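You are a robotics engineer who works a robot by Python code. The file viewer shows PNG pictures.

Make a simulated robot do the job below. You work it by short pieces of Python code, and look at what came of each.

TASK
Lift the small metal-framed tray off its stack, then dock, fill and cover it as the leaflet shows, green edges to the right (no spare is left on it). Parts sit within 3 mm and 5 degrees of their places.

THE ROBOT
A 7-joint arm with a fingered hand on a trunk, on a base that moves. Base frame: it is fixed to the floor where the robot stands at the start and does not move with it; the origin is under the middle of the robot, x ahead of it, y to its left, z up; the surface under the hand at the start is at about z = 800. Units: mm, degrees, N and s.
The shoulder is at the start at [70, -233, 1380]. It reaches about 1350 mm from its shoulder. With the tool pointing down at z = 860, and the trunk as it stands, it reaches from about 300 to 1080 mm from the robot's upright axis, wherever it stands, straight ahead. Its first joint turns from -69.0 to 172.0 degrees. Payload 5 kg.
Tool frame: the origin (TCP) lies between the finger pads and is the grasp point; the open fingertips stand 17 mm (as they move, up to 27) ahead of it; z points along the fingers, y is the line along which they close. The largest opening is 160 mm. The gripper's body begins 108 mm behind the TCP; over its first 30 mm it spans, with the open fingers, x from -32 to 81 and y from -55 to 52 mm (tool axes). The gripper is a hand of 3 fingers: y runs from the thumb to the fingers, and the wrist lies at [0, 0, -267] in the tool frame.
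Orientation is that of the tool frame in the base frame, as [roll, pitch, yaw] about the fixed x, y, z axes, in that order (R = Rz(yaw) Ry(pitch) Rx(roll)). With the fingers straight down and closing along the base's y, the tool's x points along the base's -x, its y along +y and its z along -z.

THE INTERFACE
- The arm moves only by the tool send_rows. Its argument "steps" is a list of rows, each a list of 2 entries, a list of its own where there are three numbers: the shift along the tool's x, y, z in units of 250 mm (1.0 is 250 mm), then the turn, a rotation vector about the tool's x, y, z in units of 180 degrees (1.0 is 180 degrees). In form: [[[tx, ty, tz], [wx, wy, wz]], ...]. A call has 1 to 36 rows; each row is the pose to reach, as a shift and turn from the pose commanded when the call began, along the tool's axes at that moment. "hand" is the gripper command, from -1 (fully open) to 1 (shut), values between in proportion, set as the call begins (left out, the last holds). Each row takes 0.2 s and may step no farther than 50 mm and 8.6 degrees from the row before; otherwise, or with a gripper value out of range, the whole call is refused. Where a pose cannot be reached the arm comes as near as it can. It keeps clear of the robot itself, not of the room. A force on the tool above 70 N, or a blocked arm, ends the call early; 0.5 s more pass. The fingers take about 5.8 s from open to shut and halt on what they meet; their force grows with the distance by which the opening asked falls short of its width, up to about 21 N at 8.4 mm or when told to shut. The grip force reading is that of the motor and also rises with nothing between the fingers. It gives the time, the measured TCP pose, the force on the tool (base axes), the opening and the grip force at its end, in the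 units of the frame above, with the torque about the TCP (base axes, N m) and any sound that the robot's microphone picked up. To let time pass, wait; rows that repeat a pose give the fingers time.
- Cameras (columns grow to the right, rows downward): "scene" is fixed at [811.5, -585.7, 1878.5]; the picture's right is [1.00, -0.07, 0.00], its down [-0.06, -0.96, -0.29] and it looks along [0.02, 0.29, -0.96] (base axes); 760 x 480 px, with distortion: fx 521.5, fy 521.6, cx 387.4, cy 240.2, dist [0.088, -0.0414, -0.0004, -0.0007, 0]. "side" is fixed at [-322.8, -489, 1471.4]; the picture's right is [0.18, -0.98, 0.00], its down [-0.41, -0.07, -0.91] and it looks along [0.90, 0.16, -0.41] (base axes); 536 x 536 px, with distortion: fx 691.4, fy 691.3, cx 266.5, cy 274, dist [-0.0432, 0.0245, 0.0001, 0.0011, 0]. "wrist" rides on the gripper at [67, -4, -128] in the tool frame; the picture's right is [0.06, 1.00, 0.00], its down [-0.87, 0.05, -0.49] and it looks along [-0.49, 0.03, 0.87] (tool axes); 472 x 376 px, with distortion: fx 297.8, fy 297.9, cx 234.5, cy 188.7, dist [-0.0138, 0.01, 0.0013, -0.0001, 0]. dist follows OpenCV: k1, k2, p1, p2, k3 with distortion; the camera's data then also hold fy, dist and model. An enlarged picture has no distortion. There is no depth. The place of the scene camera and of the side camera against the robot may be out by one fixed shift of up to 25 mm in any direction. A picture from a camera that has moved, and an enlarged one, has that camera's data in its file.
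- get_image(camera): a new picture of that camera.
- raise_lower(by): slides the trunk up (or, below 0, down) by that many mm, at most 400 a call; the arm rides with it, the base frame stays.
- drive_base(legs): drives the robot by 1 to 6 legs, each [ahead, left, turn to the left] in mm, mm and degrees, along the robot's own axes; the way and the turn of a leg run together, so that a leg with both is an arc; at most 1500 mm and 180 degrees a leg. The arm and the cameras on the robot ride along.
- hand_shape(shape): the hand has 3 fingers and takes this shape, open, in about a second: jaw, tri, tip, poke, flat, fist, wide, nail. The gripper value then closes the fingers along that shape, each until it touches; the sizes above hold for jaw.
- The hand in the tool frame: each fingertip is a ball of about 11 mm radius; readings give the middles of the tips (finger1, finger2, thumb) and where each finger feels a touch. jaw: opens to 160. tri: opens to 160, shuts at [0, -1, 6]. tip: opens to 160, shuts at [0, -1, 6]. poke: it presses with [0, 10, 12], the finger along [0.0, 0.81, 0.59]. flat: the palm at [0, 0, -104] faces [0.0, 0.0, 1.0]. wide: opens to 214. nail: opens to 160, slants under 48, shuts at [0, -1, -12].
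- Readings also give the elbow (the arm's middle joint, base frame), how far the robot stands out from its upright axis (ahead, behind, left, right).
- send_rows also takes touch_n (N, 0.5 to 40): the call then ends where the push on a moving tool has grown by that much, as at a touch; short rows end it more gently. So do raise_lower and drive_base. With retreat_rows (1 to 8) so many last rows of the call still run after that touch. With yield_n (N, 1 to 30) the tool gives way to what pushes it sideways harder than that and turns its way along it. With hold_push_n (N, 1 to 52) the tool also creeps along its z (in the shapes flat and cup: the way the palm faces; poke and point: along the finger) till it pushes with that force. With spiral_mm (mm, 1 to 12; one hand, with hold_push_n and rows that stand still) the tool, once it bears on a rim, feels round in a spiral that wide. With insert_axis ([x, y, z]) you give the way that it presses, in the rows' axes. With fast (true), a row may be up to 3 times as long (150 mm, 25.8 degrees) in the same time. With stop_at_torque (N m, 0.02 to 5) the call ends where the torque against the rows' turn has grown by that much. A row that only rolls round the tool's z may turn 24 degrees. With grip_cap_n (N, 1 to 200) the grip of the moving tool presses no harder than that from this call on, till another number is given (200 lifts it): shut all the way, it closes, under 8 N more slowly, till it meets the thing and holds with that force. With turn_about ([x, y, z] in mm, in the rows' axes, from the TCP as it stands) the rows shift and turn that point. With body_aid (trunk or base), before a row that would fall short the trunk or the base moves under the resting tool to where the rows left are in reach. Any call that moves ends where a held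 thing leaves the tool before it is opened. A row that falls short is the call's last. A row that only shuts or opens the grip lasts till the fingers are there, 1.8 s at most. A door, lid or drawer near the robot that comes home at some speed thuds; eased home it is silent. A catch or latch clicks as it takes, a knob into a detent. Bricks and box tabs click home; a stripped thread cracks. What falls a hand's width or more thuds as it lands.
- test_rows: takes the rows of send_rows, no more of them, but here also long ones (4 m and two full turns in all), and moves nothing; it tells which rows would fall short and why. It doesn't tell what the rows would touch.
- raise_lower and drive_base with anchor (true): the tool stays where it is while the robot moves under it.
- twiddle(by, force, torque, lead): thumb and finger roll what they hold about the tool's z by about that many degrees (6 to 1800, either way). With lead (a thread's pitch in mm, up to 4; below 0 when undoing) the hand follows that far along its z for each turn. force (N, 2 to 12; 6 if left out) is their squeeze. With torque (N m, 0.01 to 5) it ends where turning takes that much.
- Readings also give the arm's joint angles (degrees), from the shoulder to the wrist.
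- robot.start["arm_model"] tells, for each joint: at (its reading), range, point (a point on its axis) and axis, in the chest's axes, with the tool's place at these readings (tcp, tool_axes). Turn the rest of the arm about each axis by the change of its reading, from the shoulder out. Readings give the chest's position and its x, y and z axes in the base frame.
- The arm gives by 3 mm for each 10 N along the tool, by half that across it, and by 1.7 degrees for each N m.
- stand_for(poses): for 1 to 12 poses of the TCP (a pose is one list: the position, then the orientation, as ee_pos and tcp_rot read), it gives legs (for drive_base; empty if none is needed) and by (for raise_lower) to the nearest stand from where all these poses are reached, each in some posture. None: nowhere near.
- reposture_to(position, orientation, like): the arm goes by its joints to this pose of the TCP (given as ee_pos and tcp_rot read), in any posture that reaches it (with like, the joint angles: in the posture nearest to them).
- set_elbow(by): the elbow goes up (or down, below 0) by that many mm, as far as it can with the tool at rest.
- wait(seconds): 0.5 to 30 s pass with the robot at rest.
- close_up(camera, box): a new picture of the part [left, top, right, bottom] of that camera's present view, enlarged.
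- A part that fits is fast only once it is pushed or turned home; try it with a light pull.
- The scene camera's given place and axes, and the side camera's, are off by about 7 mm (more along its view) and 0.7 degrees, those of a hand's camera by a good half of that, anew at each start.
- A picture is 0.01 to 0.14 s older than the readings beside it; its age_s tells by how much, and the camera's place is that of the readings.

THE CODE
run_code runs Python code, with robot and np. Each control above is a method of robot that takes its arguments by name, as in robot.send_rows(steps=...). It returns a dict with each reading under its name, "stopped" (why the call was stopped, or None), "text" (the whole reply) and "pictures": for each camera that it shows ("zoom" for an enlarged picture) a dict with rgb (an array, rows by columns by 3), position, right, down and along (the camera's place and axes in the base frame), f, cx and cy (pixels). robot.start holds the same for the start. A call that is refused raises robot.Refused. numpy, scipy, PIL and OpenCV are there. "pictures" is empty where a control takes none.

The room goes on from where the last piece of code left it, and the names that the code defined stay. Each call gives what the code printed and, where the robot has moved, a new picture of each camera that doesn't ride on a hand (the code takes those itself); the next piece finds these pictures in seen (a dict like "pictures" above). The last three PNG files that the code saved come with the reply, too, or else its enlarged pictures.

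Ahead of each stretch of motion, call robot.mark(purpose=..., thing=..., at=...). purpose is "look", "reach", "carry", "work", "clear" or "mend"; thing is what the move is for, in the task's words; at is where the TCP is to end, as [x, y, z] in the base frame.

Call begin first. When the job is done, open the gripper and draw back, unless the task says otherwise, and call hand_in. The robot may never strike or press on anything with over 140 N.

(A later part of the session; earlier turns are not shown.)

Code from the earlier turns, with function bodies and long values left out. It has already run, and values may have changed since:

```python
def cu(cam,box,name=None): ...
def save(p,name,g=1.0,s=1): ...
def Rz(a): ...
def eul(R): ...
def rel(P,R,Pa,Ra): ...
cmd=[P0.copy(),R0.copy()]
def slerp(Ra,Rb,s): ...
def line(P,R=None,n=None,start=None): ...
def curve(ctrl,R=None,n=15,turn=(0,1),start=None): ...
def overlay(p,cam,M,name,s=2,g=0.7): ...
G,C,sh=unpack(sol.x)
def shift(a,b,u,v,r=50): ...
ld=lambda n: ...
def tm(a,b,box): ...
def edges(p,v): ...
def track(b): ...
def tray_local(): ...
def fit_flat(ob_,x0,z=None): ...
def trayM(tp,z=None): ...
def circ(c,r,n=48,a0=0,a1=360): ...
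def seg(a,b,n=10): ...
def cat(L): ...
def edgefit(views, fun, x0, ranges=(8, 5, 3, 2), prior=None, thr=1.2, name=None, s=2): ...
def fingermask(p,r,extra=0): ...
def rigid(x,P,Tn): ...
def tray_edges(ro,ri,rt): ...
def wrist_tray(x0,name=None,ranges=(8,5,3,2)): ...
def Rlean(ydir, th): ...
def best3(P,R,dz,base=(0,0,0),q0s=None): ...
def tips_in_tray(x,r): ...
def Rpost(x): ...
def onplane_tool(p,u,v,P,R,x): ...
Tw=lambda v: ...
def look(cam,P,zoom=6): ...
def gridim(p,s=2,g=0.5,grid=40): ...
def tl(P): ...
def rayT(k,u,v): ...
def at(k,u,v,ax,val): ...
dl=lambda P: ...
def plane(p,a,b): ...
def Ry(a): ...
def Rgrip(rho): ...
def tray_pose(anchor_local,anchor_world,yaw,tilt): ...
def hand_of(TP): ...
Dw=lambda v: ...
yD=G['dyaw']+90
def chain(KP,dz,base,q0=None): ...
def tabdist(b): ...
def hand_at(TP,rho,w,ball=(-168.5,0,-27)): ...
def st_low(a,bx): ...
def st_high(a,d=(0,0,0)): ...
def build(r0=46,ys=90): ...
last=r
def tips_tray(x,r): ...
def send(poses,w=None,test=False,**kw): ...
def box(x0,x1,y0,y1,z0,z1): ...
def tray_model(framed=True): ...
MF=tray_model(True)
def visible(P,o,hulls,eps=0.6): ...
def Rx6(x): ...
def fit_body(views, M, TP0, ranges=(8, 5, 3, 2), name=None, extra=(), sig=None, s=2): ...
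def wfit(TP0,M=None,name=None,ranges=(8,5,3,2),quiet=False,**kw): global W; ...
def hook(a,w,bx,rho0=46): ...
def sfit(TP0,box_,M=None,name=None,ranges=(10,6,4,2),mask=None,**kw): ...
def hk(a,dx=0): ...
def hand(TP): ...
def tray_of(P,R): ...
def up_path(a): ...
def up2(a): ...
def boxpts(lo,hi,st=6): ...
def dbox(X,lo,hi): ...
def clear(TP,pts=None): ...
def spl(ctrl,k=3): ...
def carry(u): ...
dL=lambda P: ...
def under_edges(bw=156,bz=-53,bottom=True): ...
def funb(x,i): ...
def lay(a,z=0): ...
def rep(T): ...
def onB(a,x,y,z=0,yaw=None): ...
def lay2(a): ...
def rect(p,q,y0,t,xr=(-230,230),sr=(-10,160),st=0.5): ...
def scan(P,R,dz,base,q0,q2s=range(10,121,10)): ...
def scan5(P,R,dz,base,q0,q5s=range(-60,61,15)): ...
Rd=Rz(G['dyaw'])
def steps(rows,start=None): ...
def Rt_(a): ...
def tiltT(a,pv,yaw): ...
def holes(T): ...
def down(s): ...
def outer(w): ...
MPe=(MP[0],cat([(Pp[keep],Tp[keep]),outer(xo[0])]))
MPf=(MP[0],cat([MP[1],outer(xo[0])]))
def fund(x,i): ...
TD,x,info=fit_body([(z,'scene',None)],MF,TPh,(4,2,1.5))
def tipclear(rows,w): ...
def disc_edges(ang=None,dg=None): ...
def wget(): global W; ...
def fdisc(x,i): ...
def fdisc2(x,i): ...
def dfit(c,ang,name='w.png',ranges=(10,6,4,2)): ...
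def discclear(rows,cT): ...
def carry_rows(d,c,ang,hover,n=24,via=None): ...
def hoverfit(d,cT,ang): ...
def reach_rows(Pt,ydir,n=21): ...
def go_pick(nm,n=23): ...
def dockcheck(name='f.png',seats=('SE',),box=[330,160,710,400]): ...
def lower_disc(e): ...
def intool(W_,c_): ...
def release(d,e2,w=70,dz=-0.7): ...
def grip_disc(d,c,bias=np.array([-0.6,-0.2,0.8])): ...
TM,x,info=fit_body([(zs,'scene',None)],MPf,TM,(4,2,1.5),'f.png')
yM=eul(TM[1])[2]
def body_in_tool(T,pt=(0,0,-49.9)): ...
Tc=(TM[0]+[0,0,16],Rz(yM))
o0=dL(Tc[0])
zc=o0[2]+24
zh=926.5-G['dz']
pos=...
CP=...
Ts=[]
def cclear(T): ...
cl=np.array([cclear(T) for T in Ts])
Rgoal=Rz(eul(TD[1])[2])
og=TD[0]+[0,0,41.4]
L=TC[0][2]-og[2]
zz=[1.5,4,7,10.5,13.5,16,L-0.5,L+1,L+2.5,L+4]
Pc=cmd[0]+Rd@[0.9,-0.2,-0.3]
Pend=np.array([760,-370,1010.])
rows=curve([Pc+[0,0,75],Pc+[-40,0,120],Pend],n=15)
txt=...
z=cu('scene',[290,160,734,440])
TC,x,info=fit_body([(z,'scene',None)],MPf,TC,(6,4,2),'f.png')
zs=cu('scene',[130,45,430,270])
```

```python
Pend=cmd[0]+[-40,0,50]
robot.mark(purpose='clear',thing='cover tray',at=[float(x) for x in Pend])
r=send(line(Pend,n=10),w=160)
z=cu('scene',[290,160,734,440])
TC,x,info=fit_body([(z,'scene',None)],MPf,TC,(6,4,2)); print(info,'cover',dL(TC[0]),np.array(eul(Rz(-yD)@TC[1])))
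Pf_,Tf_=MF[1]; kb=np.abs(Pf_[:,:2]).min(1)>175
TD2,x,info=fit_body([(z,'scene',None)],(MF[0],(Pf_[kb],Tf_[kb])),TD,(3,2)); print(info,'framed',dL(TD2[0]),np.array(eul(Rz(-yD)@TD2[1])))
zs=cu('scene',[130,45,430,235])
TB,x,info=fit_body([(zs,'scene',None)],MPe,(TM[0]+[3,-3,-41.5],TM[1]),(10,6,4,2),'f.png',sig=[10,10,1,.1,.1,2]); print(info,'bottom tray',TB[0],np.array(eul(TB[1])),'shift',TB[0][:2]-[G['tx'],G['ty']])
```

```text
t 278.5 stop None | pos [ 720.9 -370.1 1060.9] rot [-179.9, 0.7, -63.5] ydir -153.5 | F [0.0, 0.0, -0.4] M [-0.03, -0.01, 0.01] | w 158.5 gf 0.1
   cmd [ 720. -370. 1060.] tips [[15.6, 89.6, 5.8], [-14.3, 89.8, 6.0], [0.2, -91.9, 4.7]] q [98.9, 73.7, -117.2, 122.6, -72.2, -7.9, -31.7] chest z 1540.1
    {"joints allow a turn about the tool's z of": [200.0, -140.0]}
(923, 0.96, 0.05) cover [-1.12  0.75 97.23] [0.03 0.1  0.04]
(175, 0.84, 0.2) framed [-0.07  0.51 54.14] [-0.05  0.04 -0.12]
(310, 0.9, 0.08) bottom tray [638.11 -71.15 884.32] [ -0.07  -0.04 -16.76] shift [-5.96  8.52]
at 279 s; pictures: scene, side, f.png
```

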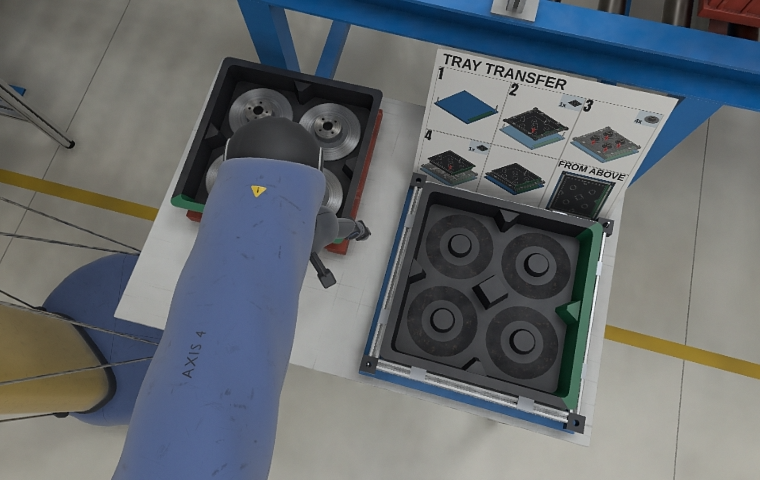

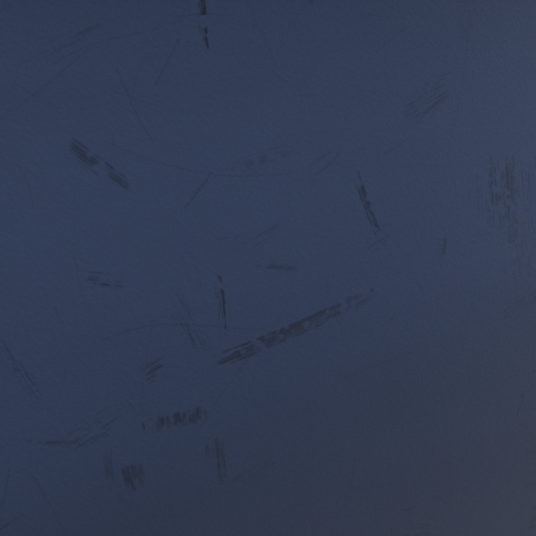

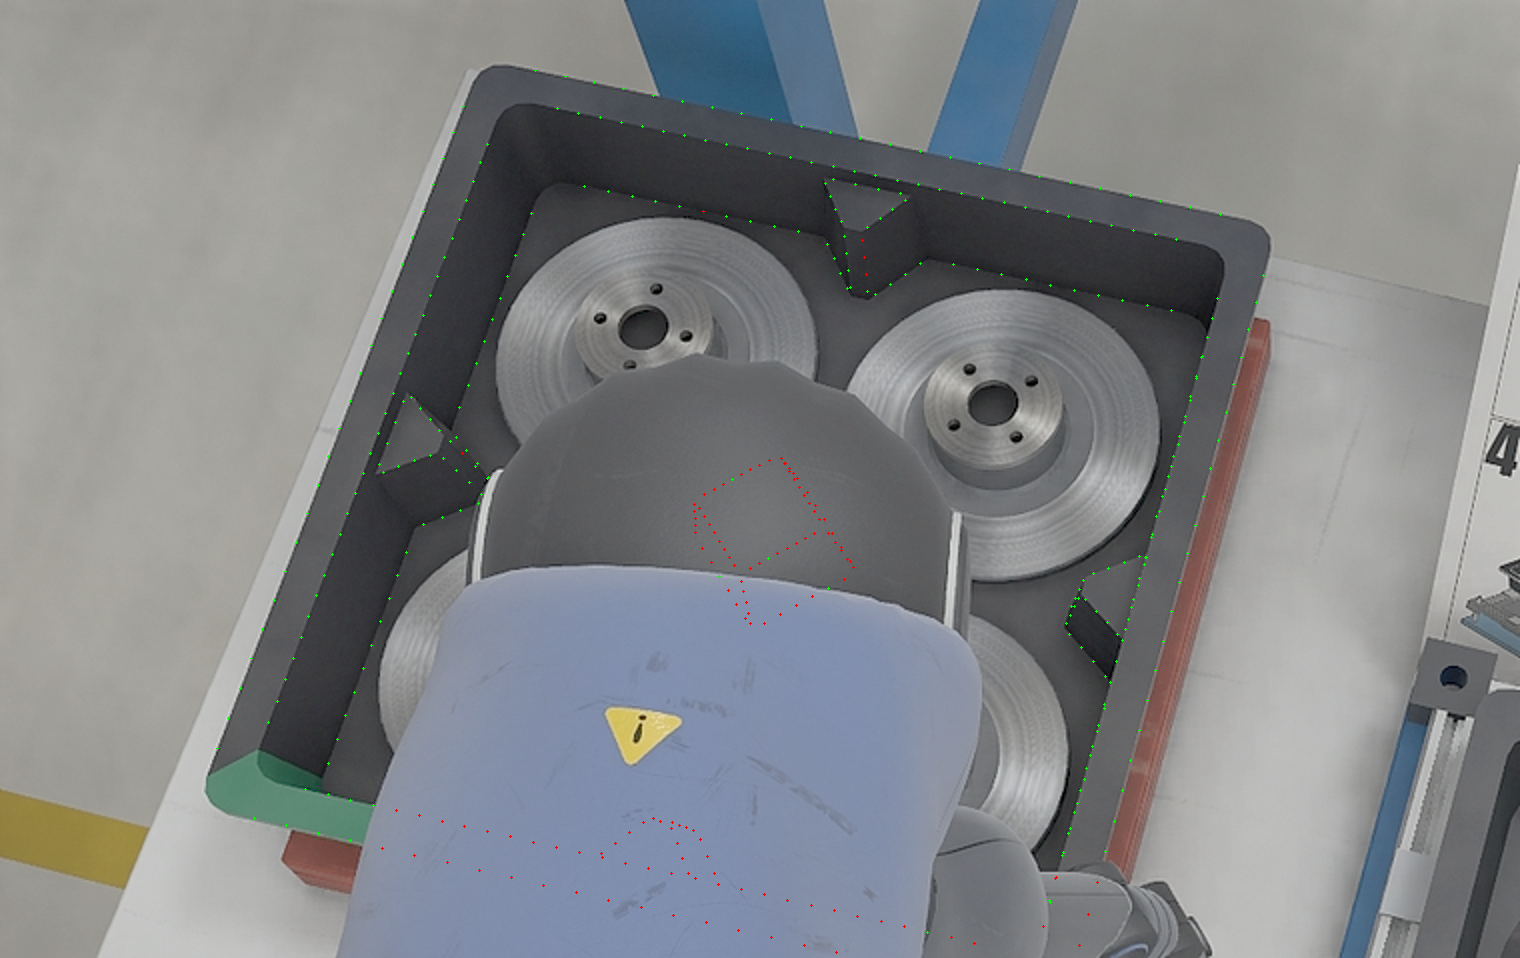

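Request:
hand_in()

```text
Handed in.
```

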